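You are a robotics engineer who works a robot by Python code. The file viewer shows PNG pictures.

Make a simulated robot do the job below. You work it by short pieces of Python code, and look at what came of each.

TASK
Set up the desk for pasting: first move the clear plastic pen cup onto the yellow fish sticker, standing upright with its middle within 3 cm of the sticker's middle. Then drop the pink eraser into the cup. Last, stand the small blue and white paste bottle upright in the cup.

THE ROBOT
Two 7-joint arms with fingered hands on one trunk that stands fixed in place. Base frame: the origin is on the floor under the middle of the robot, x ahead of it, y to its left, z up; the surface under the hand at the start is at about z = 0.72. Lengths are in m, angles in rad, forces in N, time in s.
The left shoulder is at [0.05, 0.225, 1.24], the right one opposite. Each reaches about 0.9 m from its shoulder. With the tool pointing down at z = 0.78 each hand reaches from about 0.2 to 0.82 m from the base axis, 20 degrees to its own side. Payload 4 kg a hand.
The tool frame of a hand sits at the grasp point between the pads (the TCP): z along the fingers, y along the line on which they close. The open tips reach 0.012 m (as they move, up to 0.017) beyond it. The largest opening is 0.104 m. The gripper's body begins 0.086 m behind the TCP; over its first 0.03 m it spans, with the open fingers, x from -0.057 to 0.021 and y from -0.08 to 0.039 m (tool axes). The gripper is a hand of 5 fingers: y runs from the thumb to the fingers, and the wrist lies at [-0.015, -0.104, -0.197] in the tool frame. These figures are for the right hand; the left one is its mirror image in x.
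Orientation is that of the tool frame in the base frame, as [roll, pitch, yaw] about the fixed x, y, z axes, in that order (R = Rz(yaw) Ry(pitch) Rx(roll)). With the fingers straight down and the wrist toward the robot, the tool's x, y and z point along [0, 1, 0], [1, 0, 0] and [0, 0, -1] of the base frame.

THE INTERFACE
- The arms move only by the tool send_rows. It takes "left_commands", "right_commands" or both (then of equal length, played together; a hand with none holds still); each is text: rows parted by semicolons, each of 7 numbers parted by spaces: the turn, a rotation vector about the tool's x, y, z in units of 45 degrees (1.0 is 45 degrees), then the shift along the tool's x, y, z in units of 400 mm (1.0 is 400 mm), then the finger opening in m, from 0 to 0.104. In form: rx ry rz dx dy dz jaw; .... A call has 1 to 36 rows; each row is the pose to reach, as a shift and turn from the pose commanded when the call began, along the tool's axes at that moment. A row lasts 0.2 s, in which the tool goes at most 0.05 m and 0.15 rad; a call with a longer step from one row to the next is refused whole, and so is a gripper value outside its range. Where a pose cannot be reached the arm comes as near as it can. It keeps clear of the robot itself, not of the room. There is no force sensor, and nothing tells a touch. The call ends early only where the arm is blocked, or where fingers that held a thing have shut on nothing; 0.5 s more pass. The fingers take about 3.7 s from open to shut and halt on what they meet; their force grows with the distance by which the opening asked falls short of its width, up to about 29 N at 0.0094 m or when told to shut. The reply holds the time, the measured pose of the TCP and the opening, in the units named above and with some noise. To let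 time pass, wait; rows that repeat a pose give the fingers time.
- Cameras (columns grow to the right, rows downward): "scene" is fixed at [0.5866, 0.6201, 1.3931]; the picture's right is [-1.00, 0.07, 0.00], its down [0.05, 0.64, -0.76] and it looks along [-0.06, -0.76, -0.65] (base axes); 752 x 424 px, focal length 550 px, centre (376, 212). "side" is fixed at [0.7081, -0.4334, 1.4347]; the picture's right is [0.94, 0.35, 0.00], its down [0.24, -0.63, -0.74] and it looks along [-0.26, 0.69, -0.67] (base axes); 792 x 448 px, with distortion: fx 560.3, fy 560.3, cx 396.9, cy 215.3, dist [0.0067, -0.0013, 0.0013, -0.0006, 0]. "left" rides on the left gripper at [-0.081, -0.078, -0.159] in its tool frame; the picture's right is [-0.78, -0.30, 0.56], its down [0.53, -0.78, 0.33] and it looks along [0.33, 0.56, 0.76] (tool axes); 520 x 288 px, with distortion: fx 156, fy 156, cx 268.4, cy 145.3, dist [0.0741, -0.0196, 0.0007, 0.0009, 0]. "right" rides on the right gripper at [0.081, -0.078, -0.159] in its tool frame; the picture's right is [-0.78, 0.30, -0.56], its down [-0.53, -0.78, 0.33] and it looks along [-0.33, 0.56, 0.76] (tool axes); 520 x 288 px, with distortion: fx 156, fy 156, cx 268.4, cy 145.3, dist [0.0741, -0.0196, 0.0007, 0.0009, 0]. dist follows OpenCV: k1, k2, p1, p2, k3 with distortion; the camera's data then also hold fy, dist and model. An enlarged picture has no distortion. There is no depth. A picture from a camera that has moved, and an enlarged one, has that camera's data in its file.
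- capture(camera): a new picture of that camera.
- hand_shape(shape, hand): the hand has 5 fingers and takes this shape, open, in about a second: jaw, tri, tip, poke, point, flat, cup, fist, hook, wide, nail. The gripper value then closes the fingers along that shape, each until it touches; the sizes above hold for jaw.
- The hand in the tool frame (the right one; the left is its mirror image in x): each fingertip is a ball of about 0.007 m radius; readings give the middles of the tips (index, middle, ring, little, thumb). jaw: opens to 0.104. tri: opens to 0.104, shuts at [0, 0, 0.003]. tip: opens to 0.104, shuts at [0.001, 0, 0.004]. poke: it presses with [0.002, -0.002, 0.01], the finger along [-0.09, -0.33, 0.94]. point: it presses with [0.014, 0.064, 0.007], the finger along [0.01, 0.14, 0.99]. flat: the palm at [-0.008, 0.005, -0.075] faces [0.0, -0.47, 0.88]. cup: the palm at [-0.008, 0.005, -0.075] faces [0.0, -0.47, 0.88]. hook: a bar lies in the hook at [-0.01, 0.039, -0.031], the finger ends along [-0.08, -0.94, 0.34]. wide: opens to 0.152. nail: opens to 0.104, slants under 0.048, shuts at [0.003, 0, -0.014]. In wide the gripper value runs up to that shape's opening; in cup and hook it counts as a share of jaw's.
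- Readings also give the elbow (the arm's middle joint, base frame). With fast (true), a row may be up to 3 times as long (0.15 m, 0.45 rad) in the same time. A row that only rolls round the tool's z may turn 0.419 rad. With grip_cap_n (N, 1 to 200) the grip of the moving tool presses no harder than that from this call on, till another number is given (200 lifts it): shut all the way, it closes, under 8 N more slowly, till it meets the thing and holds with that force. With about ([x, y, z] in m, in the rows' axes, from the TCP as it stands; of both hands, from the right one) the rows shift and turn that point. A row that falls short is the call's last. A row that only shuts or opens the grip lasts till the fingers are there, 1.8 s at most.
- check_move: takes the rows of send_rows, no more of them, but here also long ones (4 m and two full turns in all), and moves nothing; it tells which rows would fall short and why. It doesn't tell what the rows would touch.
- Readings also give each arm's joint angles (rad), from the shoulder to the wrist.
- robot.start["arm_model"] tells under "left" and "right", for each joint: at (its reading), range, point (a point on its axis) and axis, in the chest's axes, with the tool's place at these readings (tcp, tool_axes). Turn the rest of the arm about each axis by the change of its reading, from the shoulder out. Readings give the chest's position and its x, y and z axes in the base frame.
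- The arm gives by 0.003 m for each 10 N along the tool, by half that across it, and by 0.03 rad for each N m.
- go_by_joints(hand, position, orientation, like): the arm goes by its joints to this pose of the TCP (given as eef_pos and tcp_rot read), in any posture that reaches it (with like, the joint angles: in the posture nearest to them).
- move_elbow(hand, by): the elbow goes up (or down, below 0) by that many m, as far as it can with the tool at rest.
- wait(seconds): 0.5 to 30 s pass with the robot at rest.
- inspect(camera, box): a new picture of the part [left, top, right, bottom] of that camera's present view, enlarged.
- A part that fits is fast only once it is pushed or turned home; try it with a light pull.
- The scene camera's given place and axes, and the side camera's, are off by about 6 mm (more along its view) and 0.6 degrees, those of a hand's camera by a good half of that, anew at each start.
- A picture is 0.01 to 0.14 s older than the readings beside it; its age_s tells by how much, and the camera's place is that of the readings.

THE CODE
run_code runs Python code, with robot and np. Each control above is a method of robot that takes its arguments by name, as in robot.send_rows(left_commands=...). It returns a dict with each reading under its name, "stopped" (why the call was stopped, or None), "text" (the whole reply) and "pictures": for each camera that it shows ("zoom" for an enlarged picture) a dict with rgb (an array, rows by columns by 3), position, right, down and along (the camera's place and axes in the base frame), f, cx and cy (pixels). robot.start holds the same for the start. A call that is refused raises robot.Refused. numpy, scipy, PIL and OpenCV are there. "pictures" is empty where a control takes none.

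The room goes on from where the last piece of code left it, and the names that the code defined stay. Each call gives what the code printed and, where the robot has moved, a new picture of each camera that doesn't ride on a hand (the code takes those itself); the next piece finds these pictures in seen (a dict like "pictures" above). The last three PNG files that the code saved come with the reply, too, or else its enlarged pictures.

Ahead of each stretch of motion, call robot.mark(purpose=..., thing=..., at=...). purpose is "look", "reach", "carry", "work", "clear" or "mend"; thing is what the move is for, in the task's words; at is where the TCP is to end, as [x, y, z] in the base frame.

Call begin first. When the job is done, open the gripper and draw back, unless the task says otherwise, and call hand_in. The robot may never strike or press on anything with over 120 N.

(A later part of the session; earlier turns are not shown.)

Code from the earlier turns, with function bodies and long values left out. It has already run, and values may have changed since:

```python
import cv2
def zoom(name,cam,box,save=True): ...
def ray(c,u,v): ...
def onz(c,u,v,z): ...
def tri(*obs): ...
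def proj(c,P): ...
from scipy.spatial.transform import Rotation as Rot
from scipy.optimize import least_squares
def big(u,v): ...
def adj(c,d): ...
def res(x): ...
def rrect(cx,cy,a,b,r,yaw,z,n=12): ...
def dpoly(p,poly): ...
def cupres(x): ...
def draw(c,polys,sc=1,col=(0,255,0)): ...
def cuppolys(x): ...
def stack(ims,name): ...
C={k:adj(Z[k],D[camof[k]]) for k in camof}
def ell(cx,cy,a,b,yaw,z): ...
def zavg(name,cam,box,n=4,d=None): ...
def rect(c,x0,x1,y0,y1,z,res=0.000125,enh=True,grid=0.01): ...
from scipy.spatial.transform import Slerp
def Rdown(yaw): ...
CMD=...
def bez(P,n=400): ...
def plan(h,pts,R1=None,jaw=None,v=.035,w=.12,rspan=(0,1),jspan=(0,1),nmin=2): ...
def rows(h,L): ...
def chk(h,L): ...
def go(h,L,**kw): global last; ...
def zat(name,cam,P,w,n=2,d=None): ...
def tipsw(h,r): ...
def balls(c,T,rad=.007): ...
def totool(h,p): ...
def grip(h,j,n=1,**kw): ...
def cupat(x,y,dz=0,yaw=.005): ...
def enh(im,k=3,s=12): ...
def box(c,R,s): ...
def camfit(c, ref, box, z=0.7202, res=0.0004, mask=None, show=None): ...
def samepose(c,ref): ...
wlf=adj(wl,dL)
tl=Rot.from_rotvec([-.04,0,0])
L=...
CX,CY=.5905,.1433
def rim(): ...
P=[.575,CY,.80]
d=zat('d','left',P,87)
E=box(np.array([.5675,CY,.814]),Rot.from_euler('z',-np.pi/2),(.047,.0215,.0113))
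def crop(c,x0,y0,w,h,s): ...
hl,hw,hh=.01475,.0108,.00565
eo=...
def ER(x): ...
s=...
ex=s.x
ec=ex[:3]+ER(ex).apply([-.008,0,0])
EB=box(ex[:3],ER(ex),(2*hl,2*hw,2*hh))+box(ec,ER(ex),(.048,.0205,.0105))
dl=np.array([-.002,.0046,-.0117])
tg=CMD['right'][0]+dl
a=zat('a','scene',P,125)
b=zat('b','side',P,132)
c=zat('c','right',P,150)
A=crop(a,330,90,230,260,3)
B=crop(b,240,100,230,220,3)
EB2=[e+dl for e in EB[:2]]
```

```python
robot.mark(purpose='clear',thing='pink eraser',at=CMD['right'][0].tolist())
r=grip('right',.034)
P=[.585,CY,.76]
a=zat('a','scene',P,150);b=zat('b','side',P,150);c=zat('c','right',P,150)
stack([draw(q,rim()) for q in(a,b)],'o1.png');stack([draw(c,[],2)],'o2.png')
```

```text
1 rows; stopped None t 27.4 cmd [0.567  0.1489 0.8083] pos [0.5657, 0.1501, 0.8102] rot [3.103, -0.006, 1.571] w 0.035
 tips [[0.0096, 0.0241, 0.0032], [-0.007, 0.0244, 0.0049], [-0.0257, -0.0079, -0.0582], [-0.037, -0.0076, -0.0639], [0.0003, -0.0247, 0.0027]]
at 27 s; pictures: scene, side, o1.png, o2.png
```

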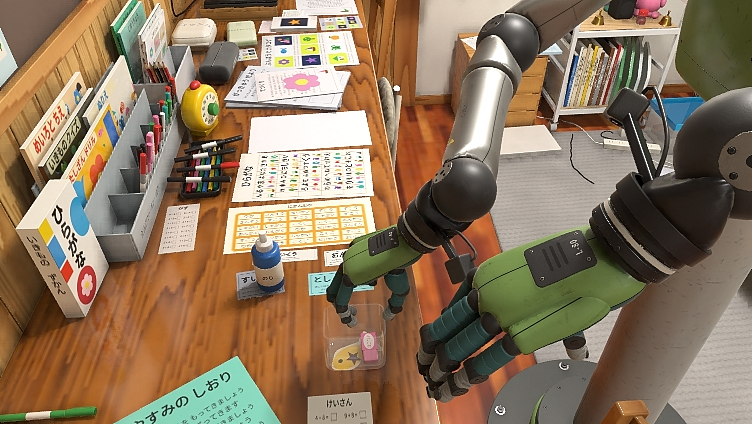

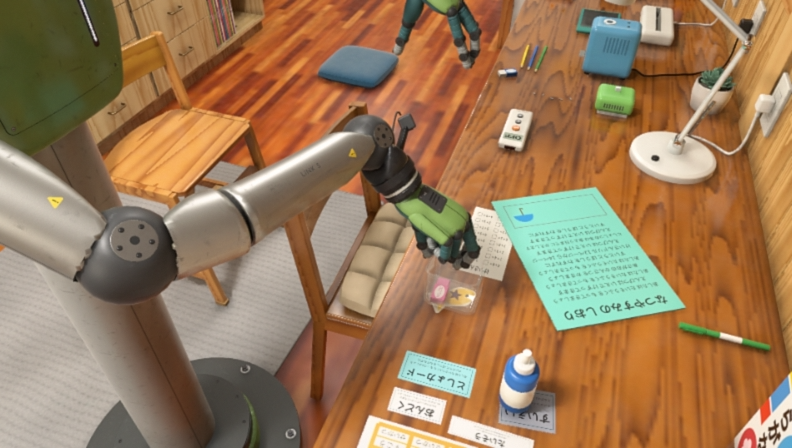

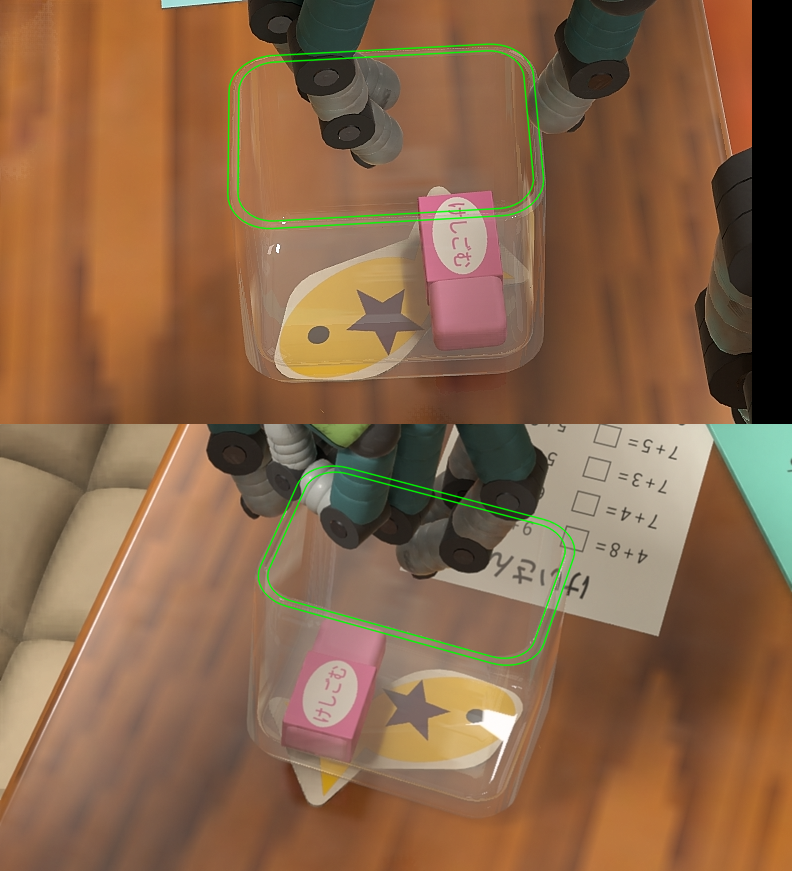

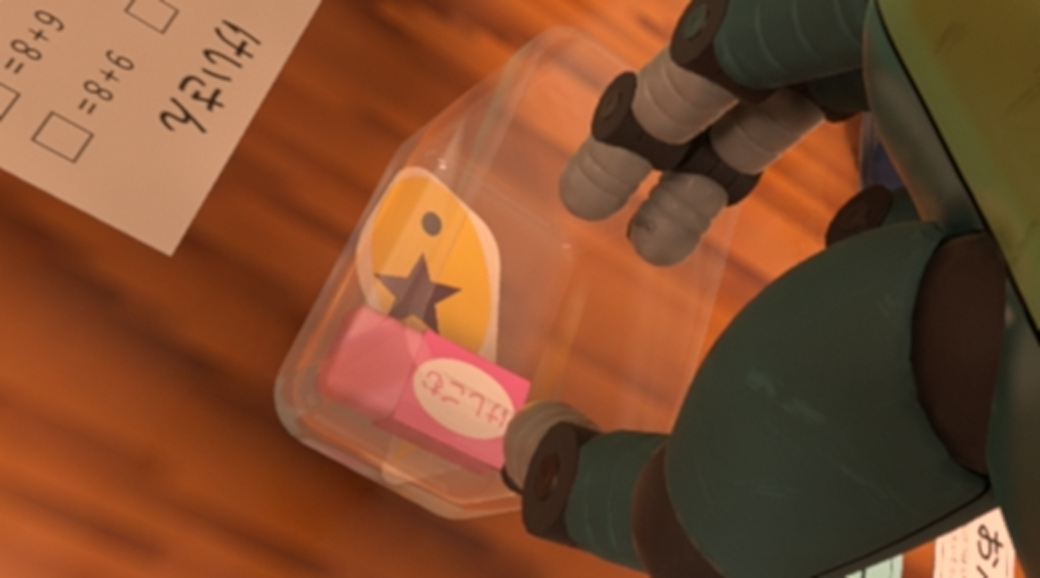

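```python
for pa,pb in [((419,197),(352,738-424)),((491,191),(283,722-424)),((425,281),(380,666-424)),((502,275),(311,650-424))]: print(tri((a,*pa),(b,*pb)))
stack([rect(q,.53,.65,.105,.18,.7375) for q in(a,b)],'o1.png')
bx,by=.7210,-.0011
def botp(bx,by,dz=0): return [ell(bx,by,.0217,.0217,0,z+dz) for z in(.724,.794)]+[ell(bx,by,.0133,.0133,0,z+dz) for z in(.8035,.8135)]+[ell(bx,by,.0055,.0055,0,.8335+dz)]
a2=zat('a2','scene',[bx,by,.78],130);b2=zat('b2','side',[bx,by,.78],135)
stack([draw(q,botp(bx,by),2) for q in(a2,b2)],'o2.png')
```

```text
(array([0.581 , 0.1208, 0.7357]), [0.0001, 0.0001])
(array([0.5597, 0.1198, 0.7352]), [0.0, 0.0])
(array([0.5809, 0.1504, 0.736 ]), [0.0002, 0.0002])
(array([0.5589, 0.1496, 0.7355]), [0.0003, 0.0003])
at 27 s; pictures: o1.png, o2.png
```

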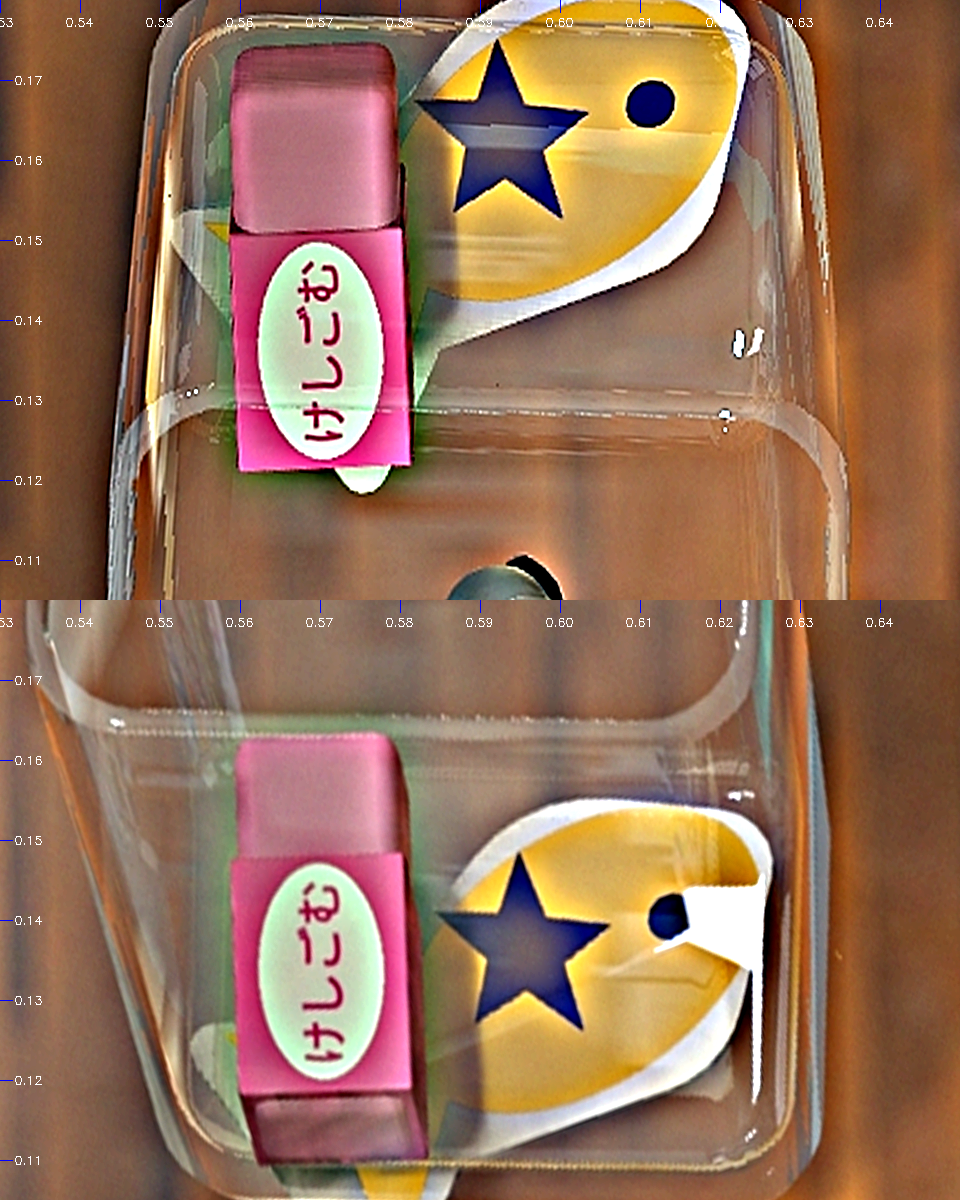

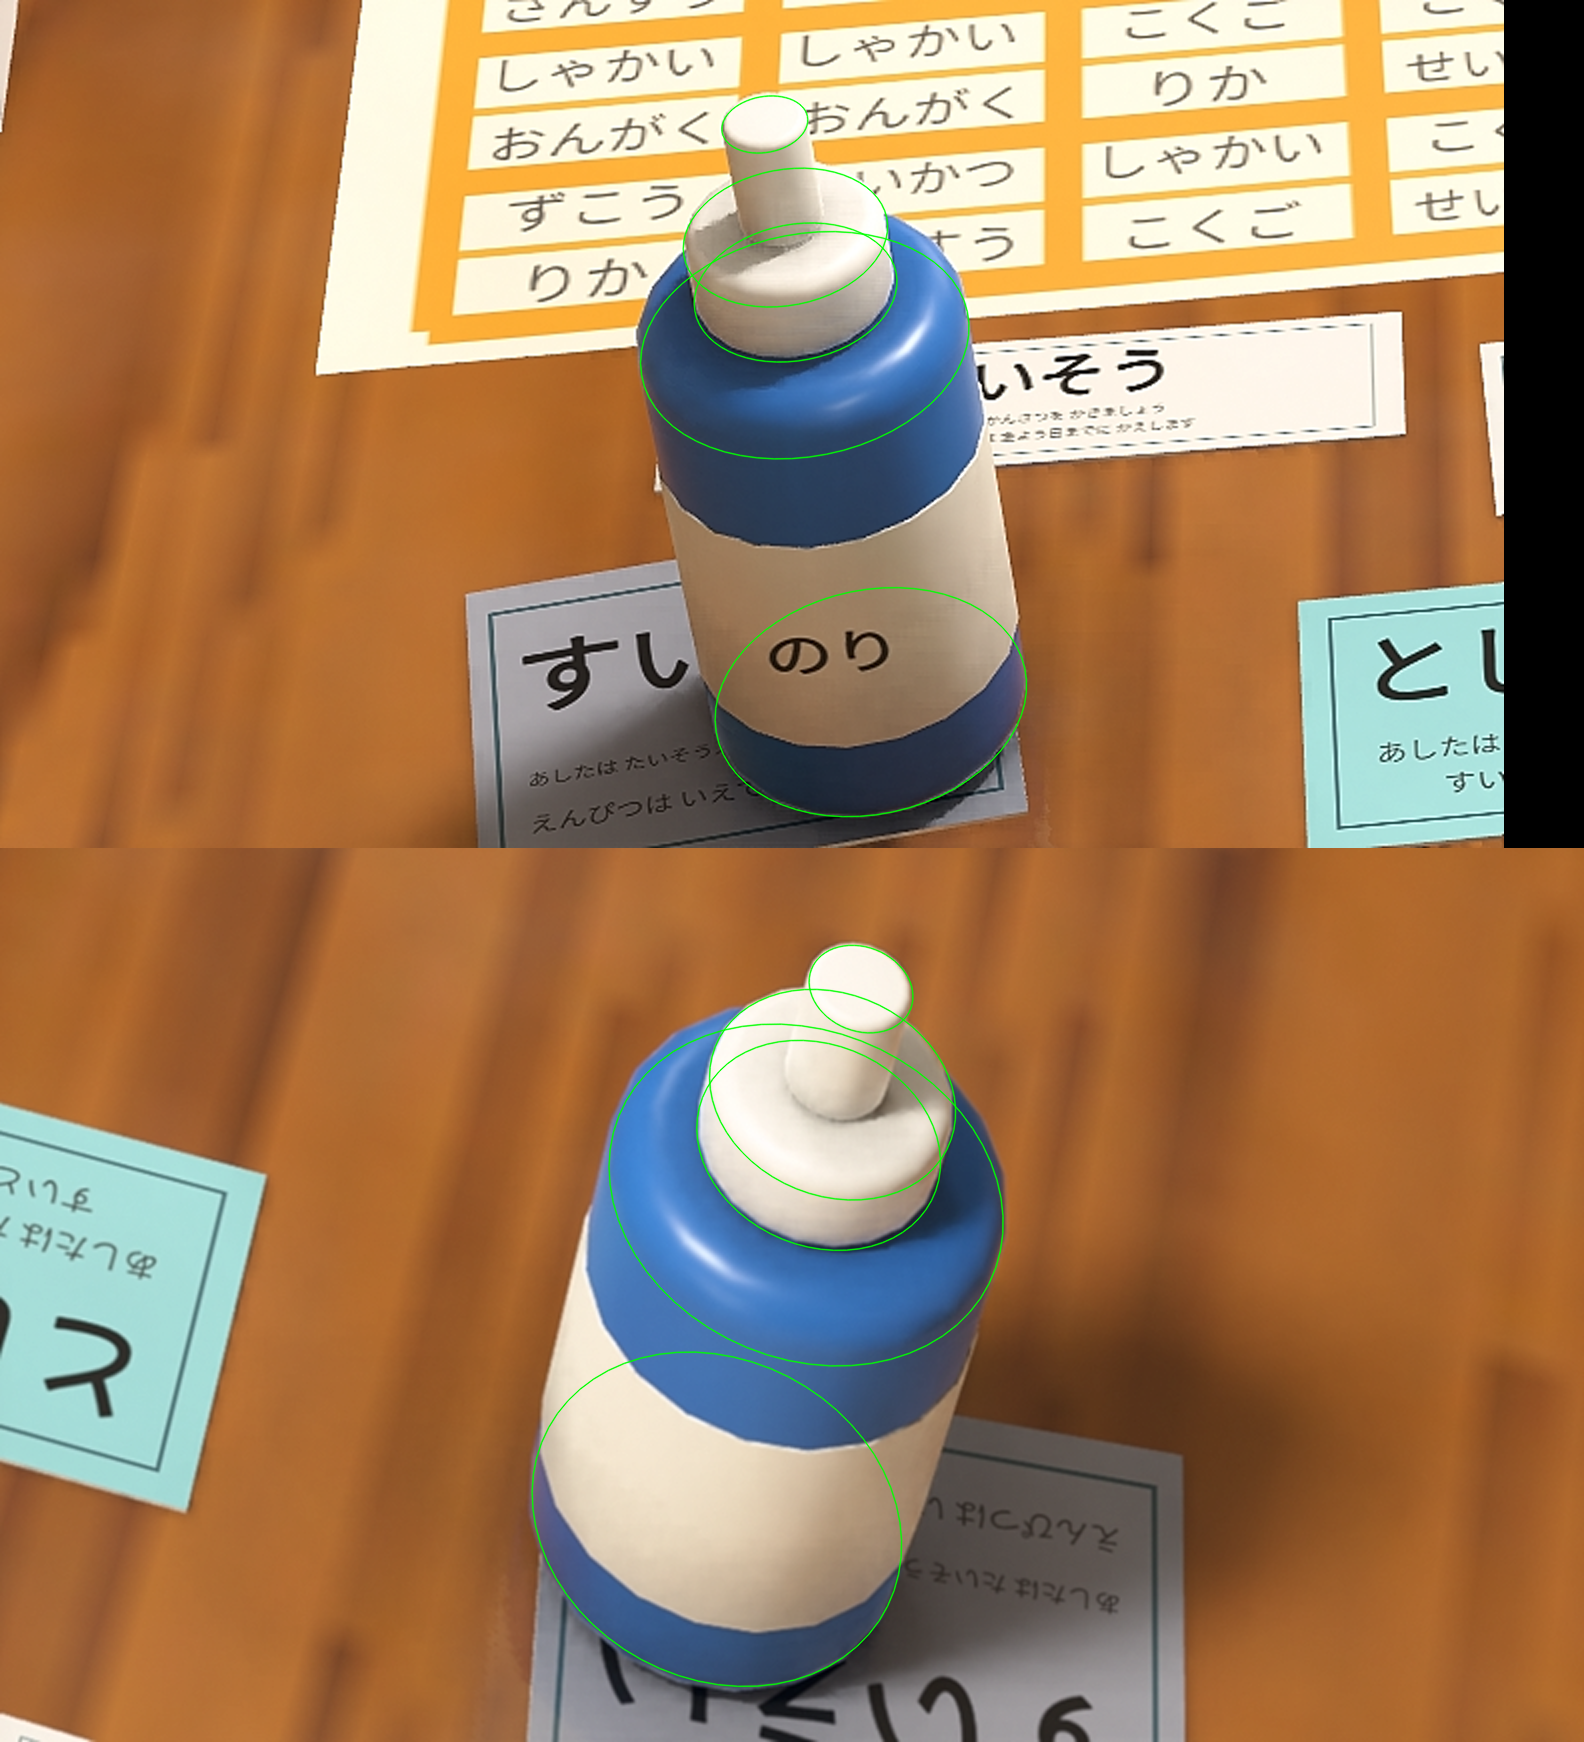

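```python
robot.mark(purpose='reach',thing='blue and white paste bottle',at=[.7205,.003,.8145])
L=plan('right',[(.567,.149,.87),(.63,.08,.885),(.7205,.003,.91),(.7205,.003,.87),(.7205,.003,.834)],jaw=.046,v=.03,jspan=(.15,.7))
print(np.array([l[0] for l in L]))
r=go('right',L)
T=tipsw('right',r);P=[bx,by,.81]
a=zat('a','scene',P,125);b=zat('b','side',P,132);c=zat('c','right',P,130);d=zat('d','left',P,87)
w=zat('w','right',[.68,.03,.72],260,2);dR=camfit(w,C['z1'],(.51,.85,-.17,.1));wf=adj(w,dR);cf=samepose(c,wf)
print('cam pos',wf['position']-(CMD['right'][0]+CMD['right'][1].apply([.081,-.078,-.159])))
df=samepose(d,wlf)
stack([draw(q,botp(bx,by)[2:]+balls(q,T[[0,1,4]])) for q in(a,b)],'o1.png');stack([draw(q,botp(bx,by)[2:]+balls(q,T[[0,1,4]]),2) for q in (cf,df)],'o2.png')
```

```text
[[0.5671 0.1487 0.813 ]
 [0.5692 0.1466 0.8251]
 [0.5767 0.1387 0.8415]
 [0.5919 0.1233 0.8574]
 [0.6111 0.1042 0.8693]
 [0.6316 0.0844 0.8775]
 [0.6528 0.0644 0.8827]
 [0.6745 0.0443 0.8847]
 [0.6962 0.0245 0.8815]
 [0.7137 0.0089 0.869 ]
 [0.7198 0.0036 0.8512]
 [0.7205 0.003  0.8387]
 [0.7205 0.003  0.834 ]]
13 rows; stopped None t 30.4 cmd [0.7205 0.003  0.834 ] pos [0.7222, 0.0034, 0.8356] rot [3.103, -0.006, 1.571] w 0.0462
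 tips [[0.008, 0.0302, 0.0036], [-0.0086, 0.0301, 0.0034], [-0.0252, -0.0069, -0.055], [-0.0365, -0.0093, -0.0619], [0.0004, -0.0308, 0.0036]]
camfit 81 [ 0.0013 -0.0022  0.0006  0.0025  0.003   0.0089] 0.07898579207406442
cam pos [ 0.0016 -0.0021  0.004 ]
at 30 s; pictures: scene, side, o1.png, o2.png
```

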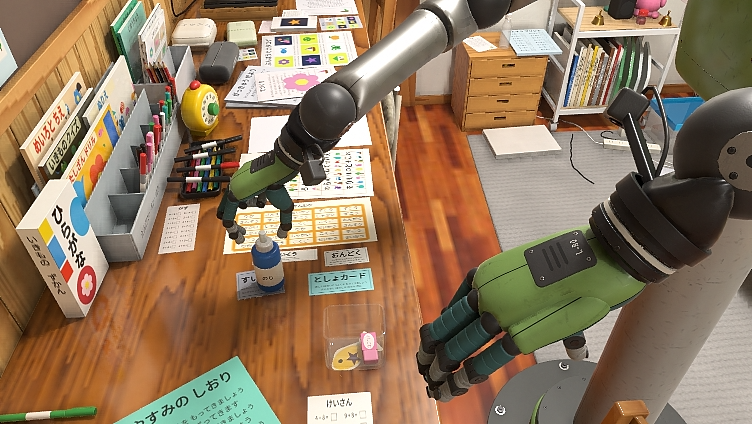

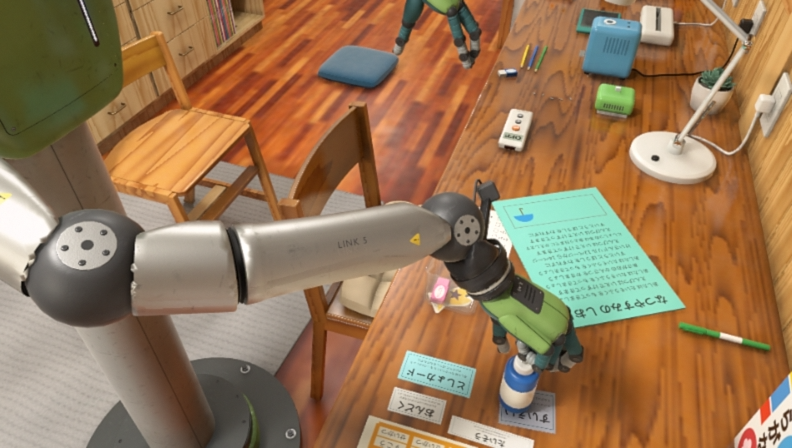

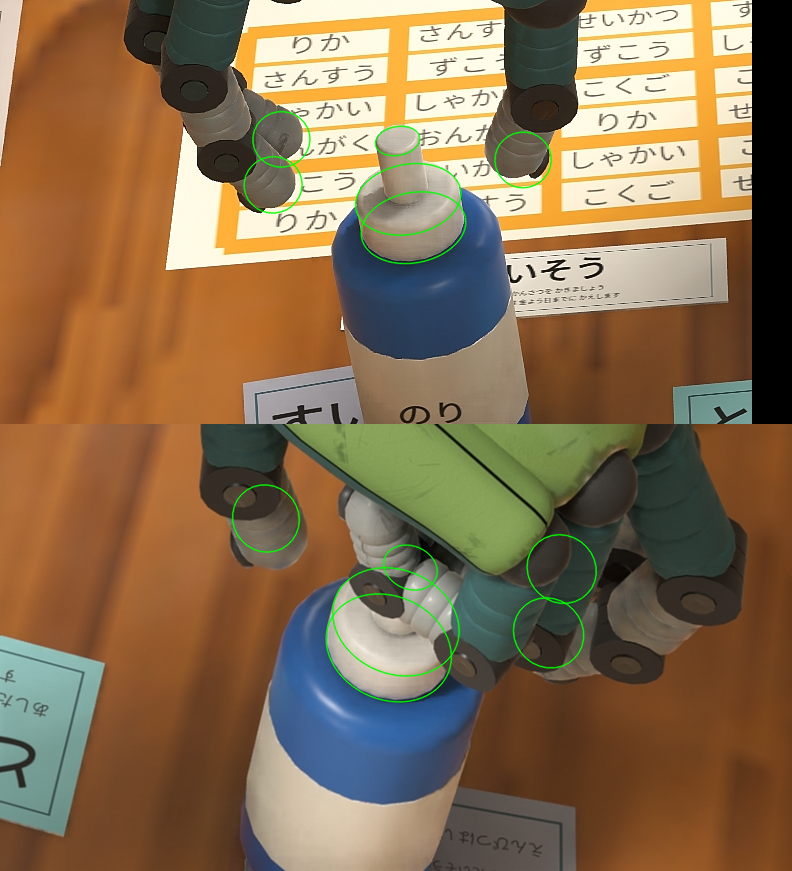

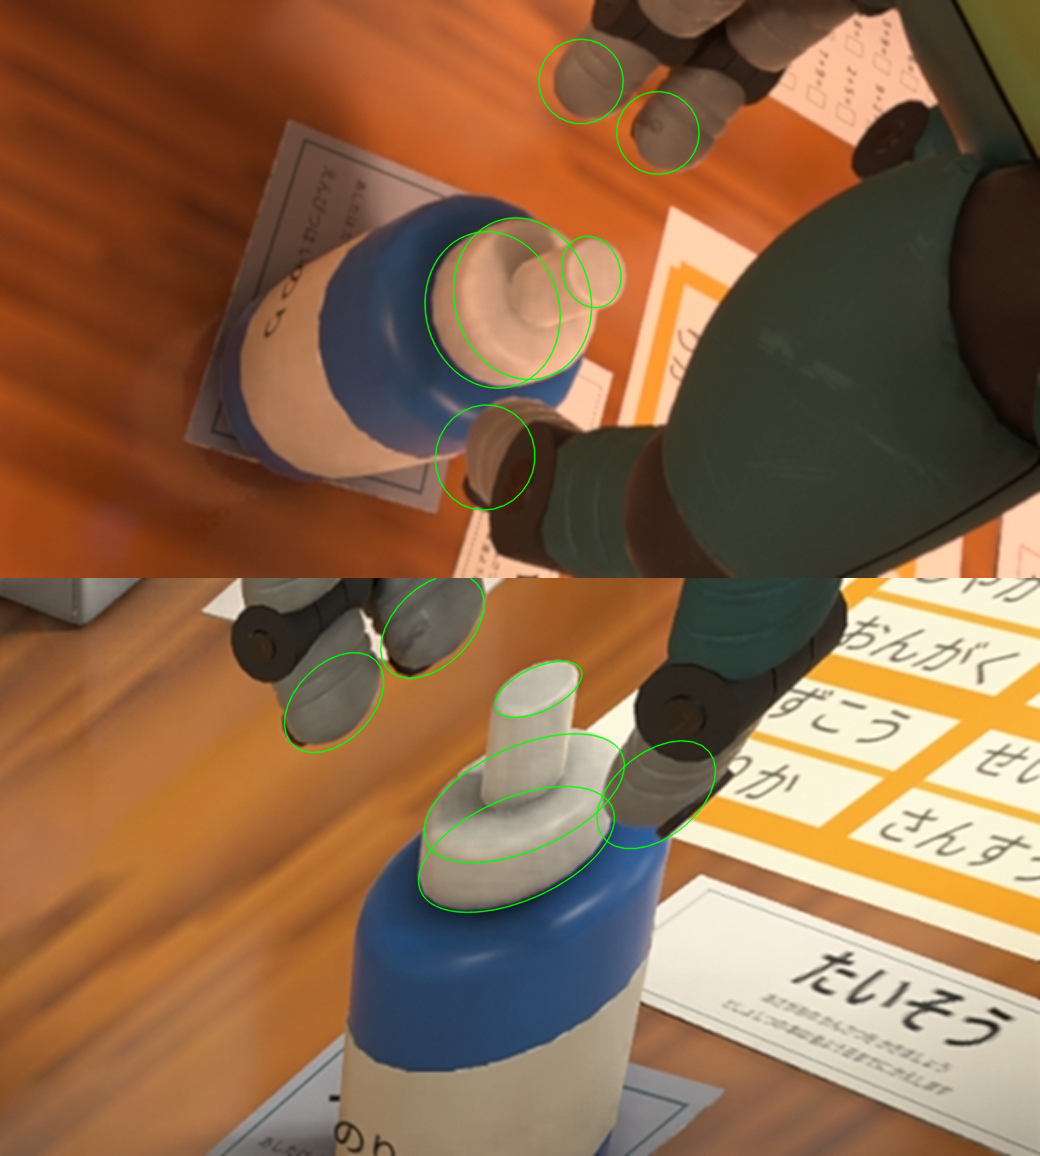

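```python
robot.mark(purpose='reach',thing='blue and white paste bottle',at=[.7194,.002,.8138])
r=go('right',plan('right',[(.7194,.002,.826),(.7194,.002,.8138)],v=.009))
r=grip('right',.012,grip_cap_n=12)
T=tipsw('right',r);P=[bx,by,.785]
a=zat('a','scene',P,135);b=zat('b','side',P,140);c=zat('c','right',P,150);d=zat('d','left',P,100)
stack([draw(q,botp(bx,by)) for q in(a,b)],'o1.png');stack([draw(q,[],2) for q in (c,d)],'o2.png')
```

```text
4 rows; stopped None t 31.5 cmd [0.7194 0.002  0.8138] pos [0.7191, 0.0021, 0.8152] rot [3.103, -0.006, 1.571] w 0.0462
 tips [[0.008, 0.0302, 0.0036], [-0.0086, 0.0301, 0.0034], [-0.0252, -0.0069, -0.055], [-0.0365, -0.0093, -0.0619], [0.0004, -0.0308, 0.0036]]
1 rows; stopped None t 32.8 cmd [0.7194 0.002  0.8138] pos [0.719, 0.0022, 0.8155] rot [3.105, -0.008, 1.571] w 0.0223
 tips [[0.0081, 0.0163, 0.0034], [-0.0086, 0.0169, 0.0038], [-0.0251, -0.0063, -0.0596], [-0.0358, -0.0072, -0.0652], [-0.0002, -0.0174, 0.0019]]
at 33 s; pictures: scene, side, o1.png, o2.png
```

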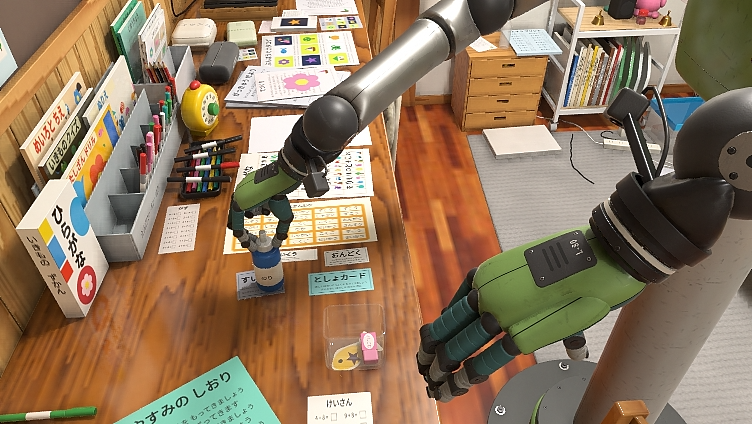

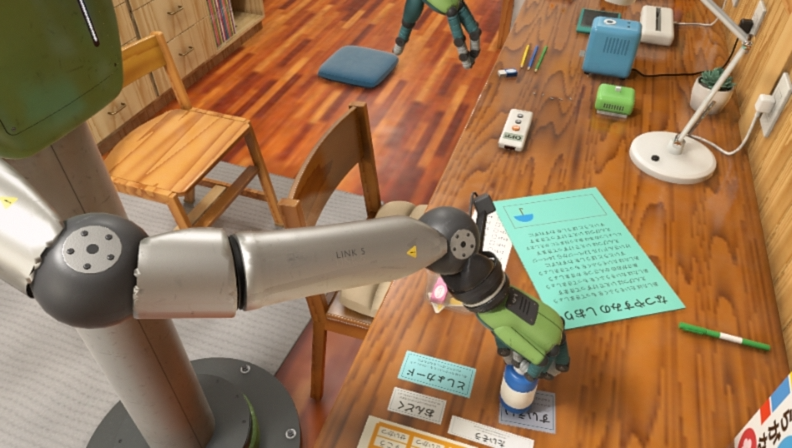

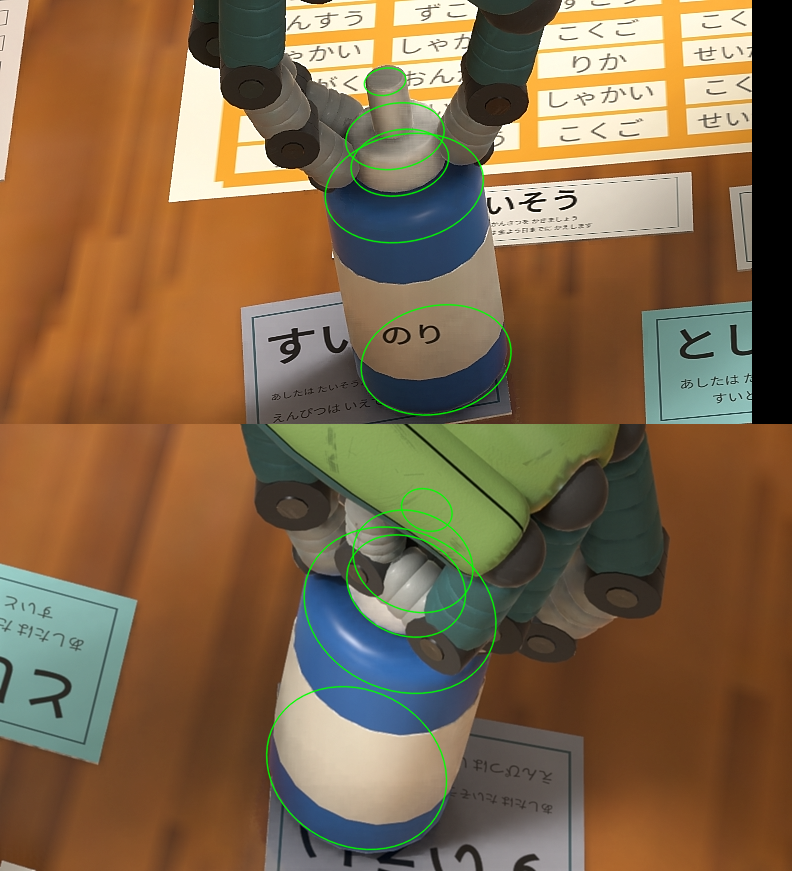

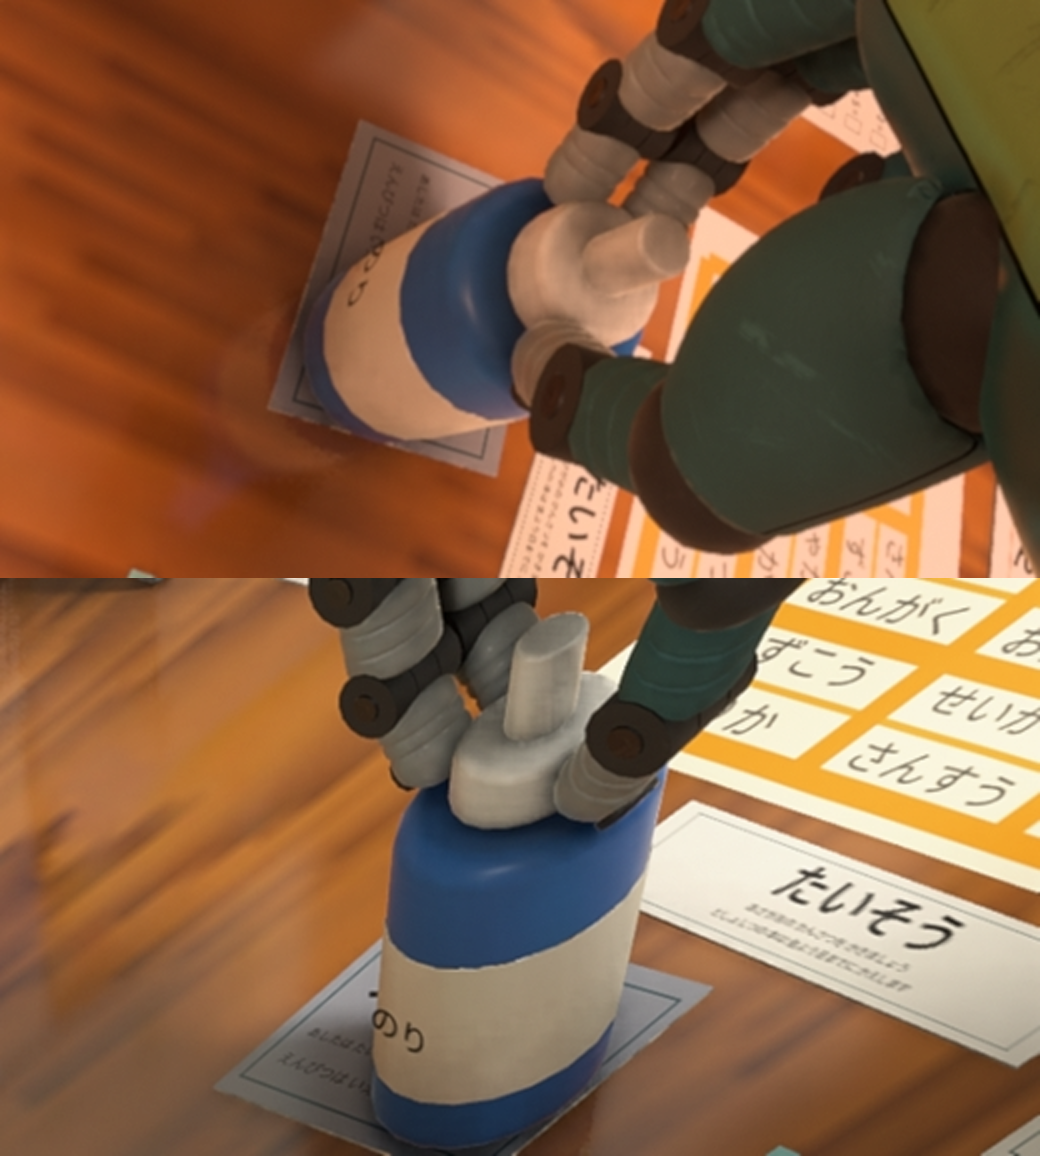

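```python
robot.mark(purpose='carry',thing='blue and white paste bottle',at=[.6037,.1483,.818])
L=plan('right',[(.7194,.002,.90),(.715,.008,.935),(.6037,.1483,.965),(.6037,.1483,.899)],v=.025)
print(np.array([l[0] for l in L]))
r=go('right',L)
P=[.605,CY,.85]
a=zat('a','scene',P,200);b=zat('b','side',P,170);c=zat('c','right',P,170);d=zat('d','left',P,140)
stack([draw(q,botp(.605,CY,.085)+rim()) for q in(a,b)],'o1.png');stack([draw(q,[],2) for q in (c,d)],'o2.png')
```

```text
[[0.7194 0.002  0.817 ]
 [0.7193 0.0021 0.8256]
 [0.719  0.0025 0.8392]
 [0.7178 0.0041 0.8576]
 [0.7136 0.0094 0.8797]
 [0.7052 0.0201 0.8999]
 [0.6932 0.0352 0.9149]
 [0.6794 0.0527 0.9252]
 [0.6648 0.0712 0.9317]
 [0.6497 0.0903 0.9348]
 [0.6345 0.1095 0.9344]
 [0.6204 0.1272 0.9297]
 [0.6104 0.1399 0.9211]
 [0.6052 0.1464 0.9105]
 [0.6038 0.1482 0.9022]
 [0.6037 0.1483 0.899 ]]
16 rows; stopped None t 36.5 cmd [0.6037 0.1483 0.899 ] pos [0.6036, 0.1478, 0.8993] rot [3.101, 0.003, 1.569] w 0.0213
 tips [[0.0081, 0.0163, 0.0034], [-0.0086, 0.0169, 0.0038], [-0.0266, -0.0039, -0.0664], [-0.0369, -0.0046, -0.0703], [0.0, -0.0164, 0.0031]]
at 37 s; pictures: scene, side, o1.png, o2.png
```

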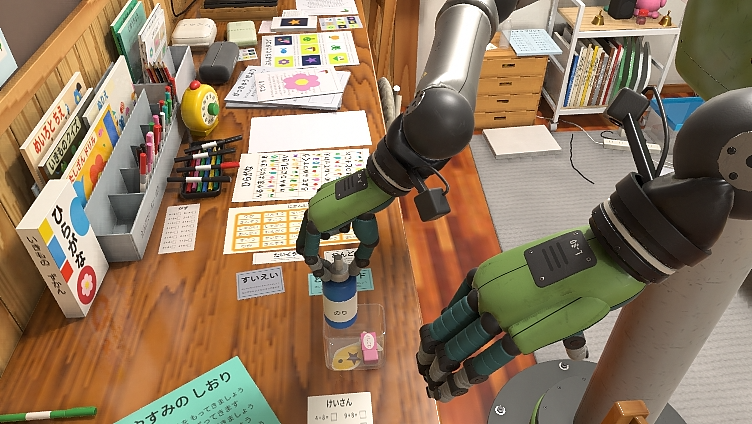

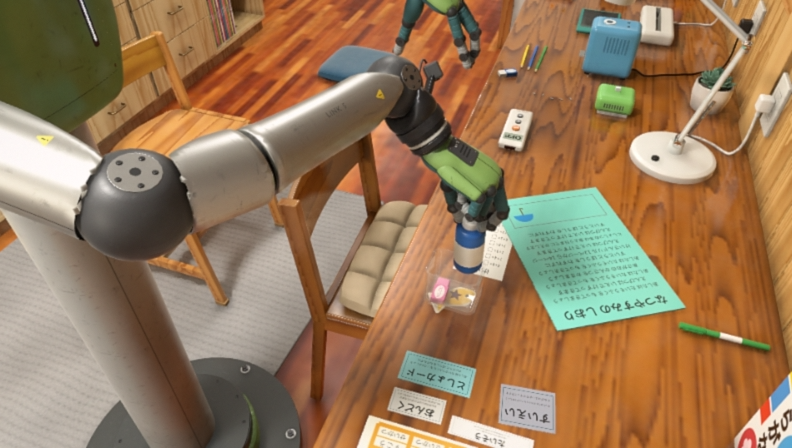

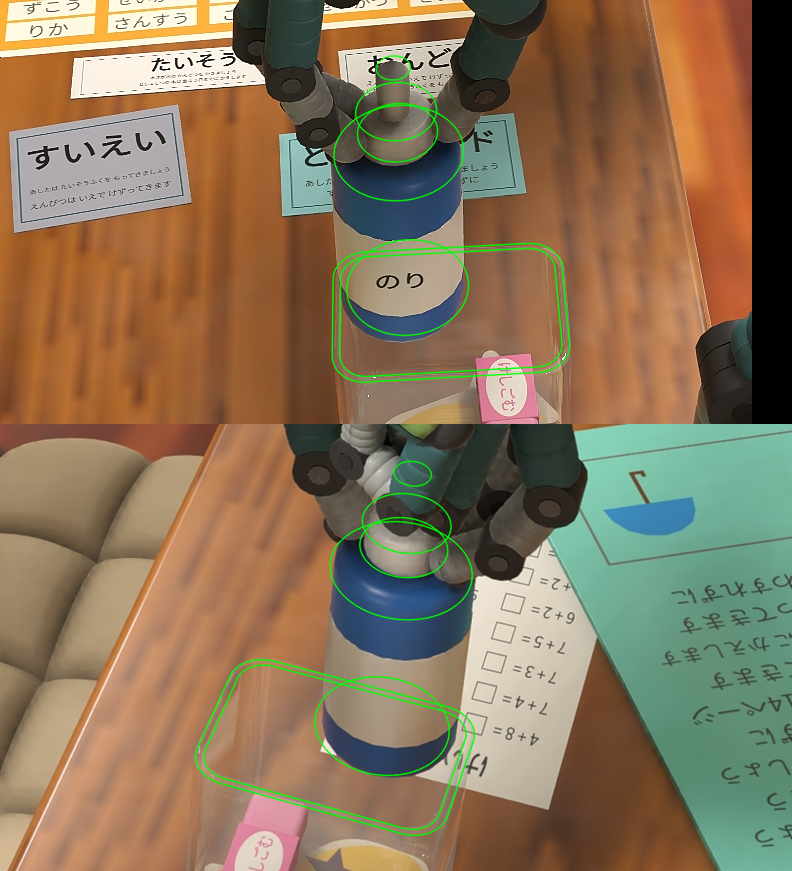

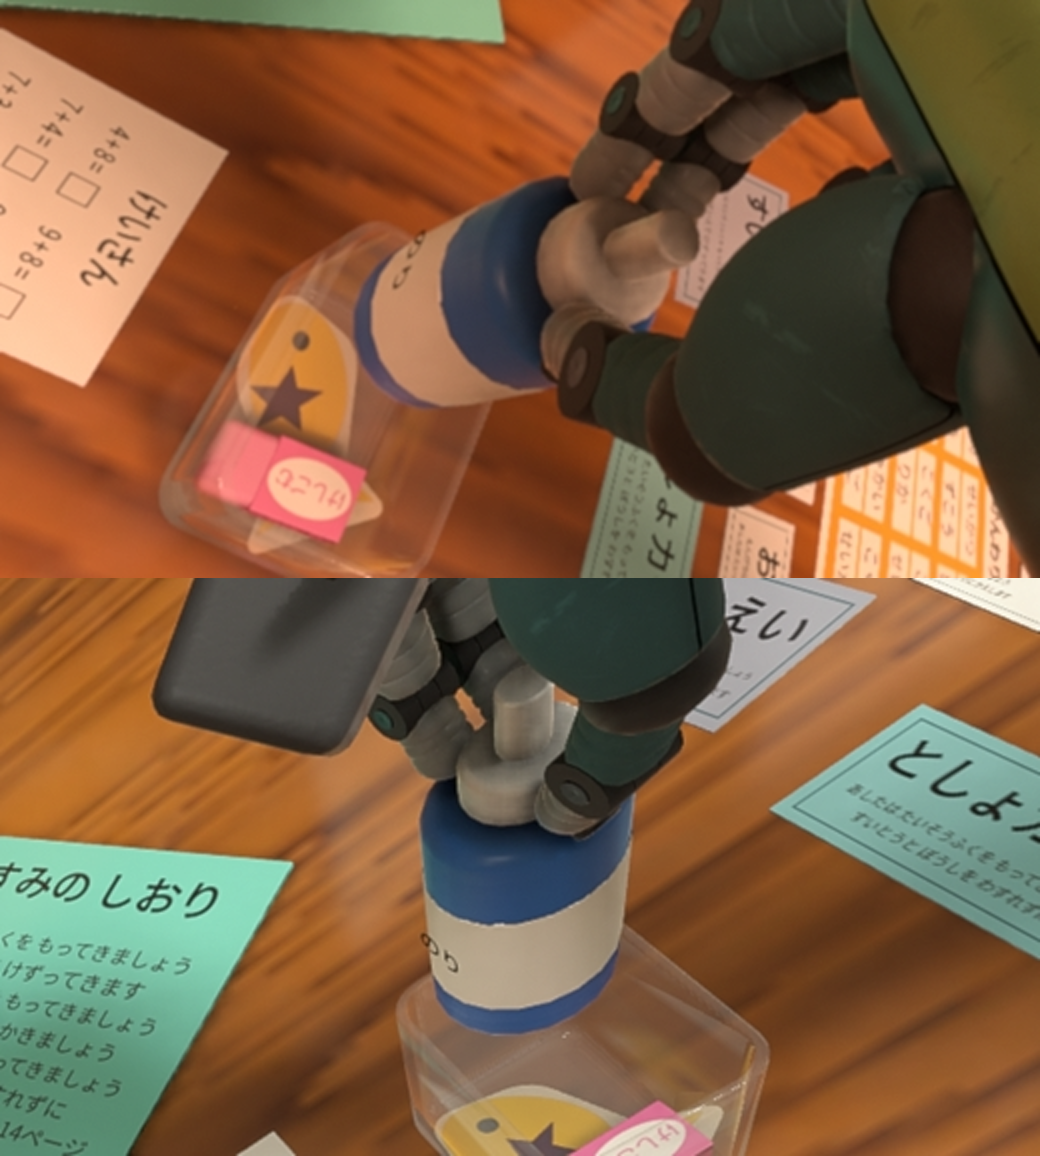

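```python
def blue(c):
    f=cv2.GaussianBlur(c['rgb'].astype(np.float32),(0,0),.8);return (f[...,2]-f[...,0])/(f.sum(2)+1)
def botm(x):  # x: foot centre, tilt about x,y
    R=Rot.from_rotvec([x[3],x[4],0])
    return [R.apply(p-[0,0,.72])+x[:3] for p in [ell(0,0,.0217,.0217,0,z) for z in(.7238,.737,.777,.796)]+[ell(0,0,.013,.013,0,z) for z in(.804,.8145)]+[ell(0,0,.0055,.0055,0,.8337)]]
P=[.605,CY,.85]
a=zat('a','scene',P,160);b=zat('b','side',P,132)
xb=np.array([.6071,.1445,.8038,.012,-.022])
A=crop(a,250,0,260,424,2);B=crop(b,260,40,260,400,2)
stack([np.hstack([A['rgb'],draw(A,botm(xb))]),np.hstack([B['rgb'],draw(B,botm(xb))])],'o1.png')
stack([draw(crop(q,240,20,300,404,2),botm(np.array([bx,by,.72,0,0]))) for q in(a2,b2)],'o2.png')
```

```text
at 37 s; pictures: o1.png, o2.png
```

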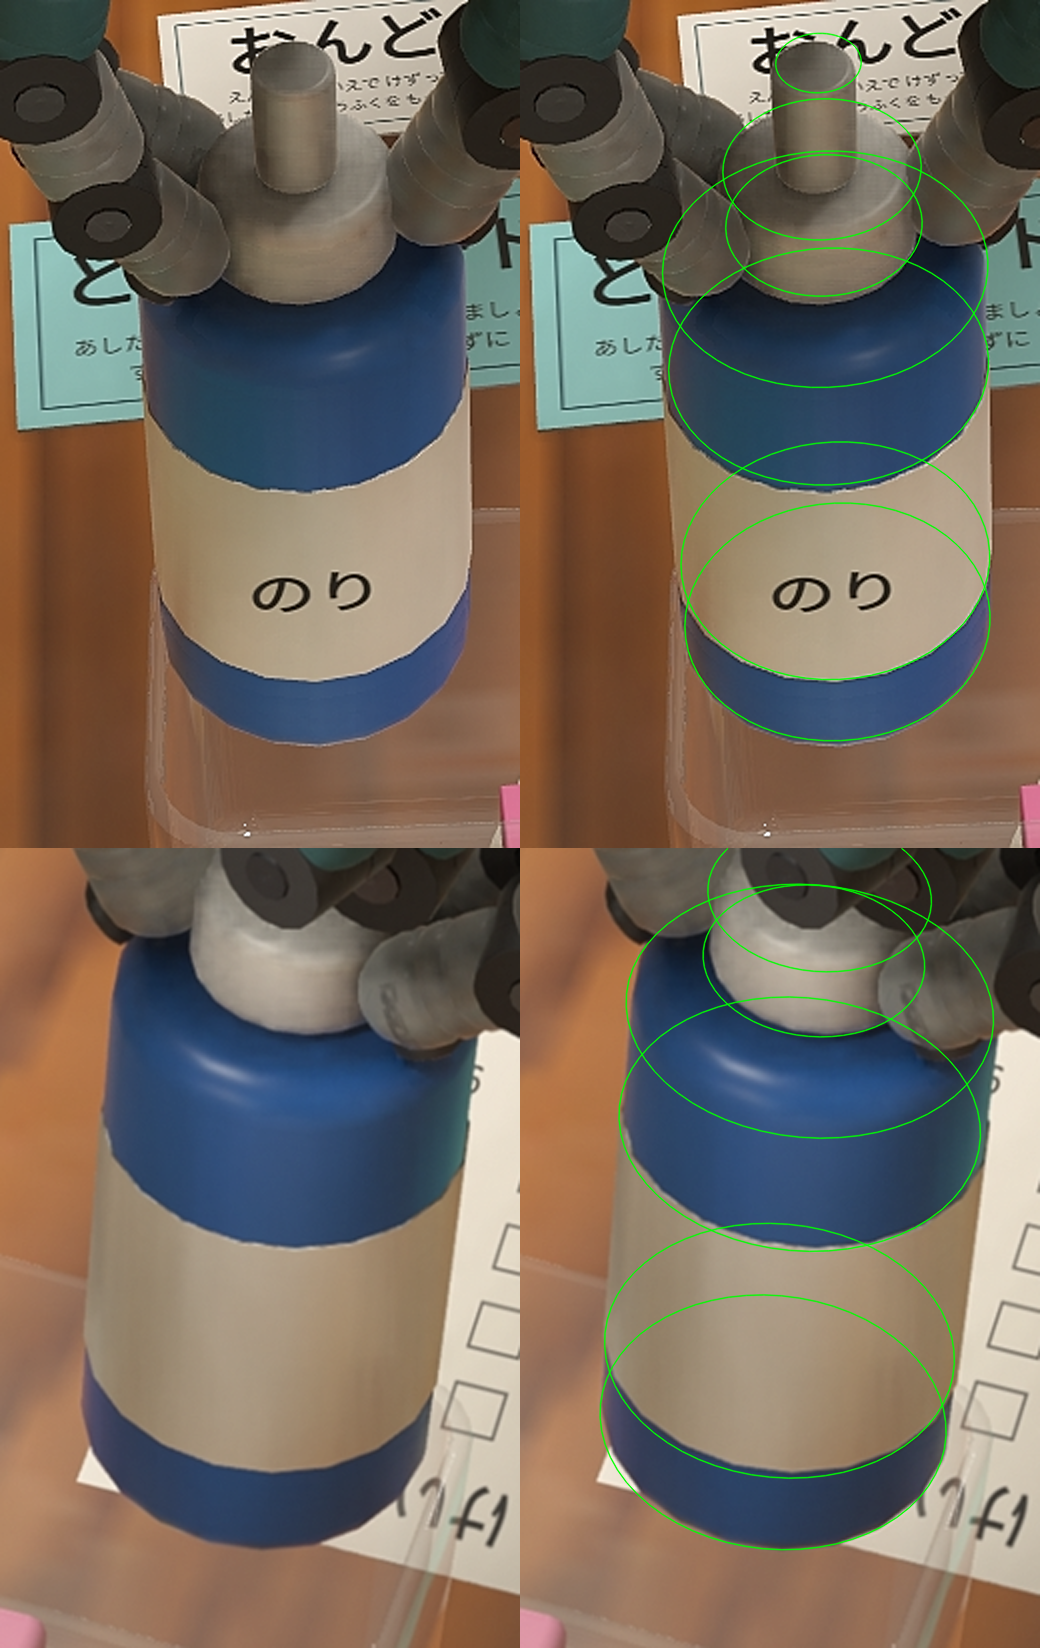

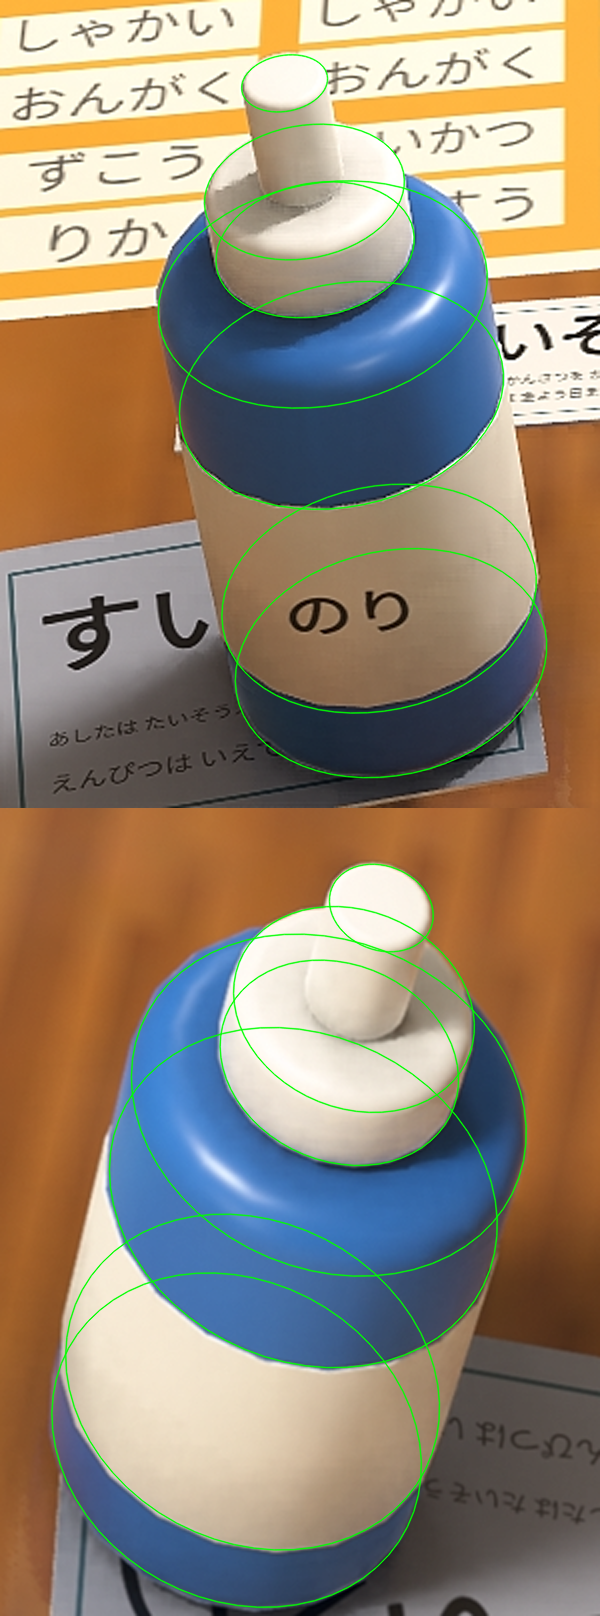

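```python
foot=np.array([.6073,.1448,.8035]);dRot=Rot.from_rotvec([-.004,.015,0])
p0,R0,j0=CMD['right'];R1=dRot*R0;off=dRot.apply(p0-foot)
end=np.array([.6051,CY,.7240])+off;print(end)
robot.mark(purpose='carry',thing='blue and white paste bottle',at=end.tolist())
sl=Slerp([0,1],Rot.concatenate([R0,R1]))
L=[]
for u,z in [(.45,.8022),(.85,.7995),(1,.795),(1,.788),(1,.778),(1,.766),(1,.754),(1,.744),(1,.736),(1,.730),(1,.726),(1,.724)]:
    p=p0+(end-p0)*u;p[2]=z+off[2];L.append((p,sl(u),j0))
r=go('right',L)
P=[.60,CY,.775]
a=zat('a','scene',P,170);b=zat('b','side',P,150);c=zat('c','right',P,170);d=zat('d','left',P,120)
stack([draw(q,botm(np.array([.6051,CY,.7243,0,0]))+rim()) for q in(a,b)],'o1.png');stack([draw(q,[],2) for q in (c,d)],'o2.png')
```

```text
[0.6029 0.1472 0.8195]
12 rows; stopped None t 39.2 cmd [0.6029 0.1472 0.8195] pos [0.6039, 0.1456, 0.8209] rot [3.12, 0.0, 1.568] w 0.0212
 tips [[0.0081, 0.0163, 0.0034], [-0.0086, 0.0169, 0.0038], [-0.0266, -0.0039, -0.0664], [-0.0369, -0.0046, -0.0703], [-0.0006, -0.0181, 0.0025]]
at 39 s; pictures: scene, side, o1.png, o2.png
```

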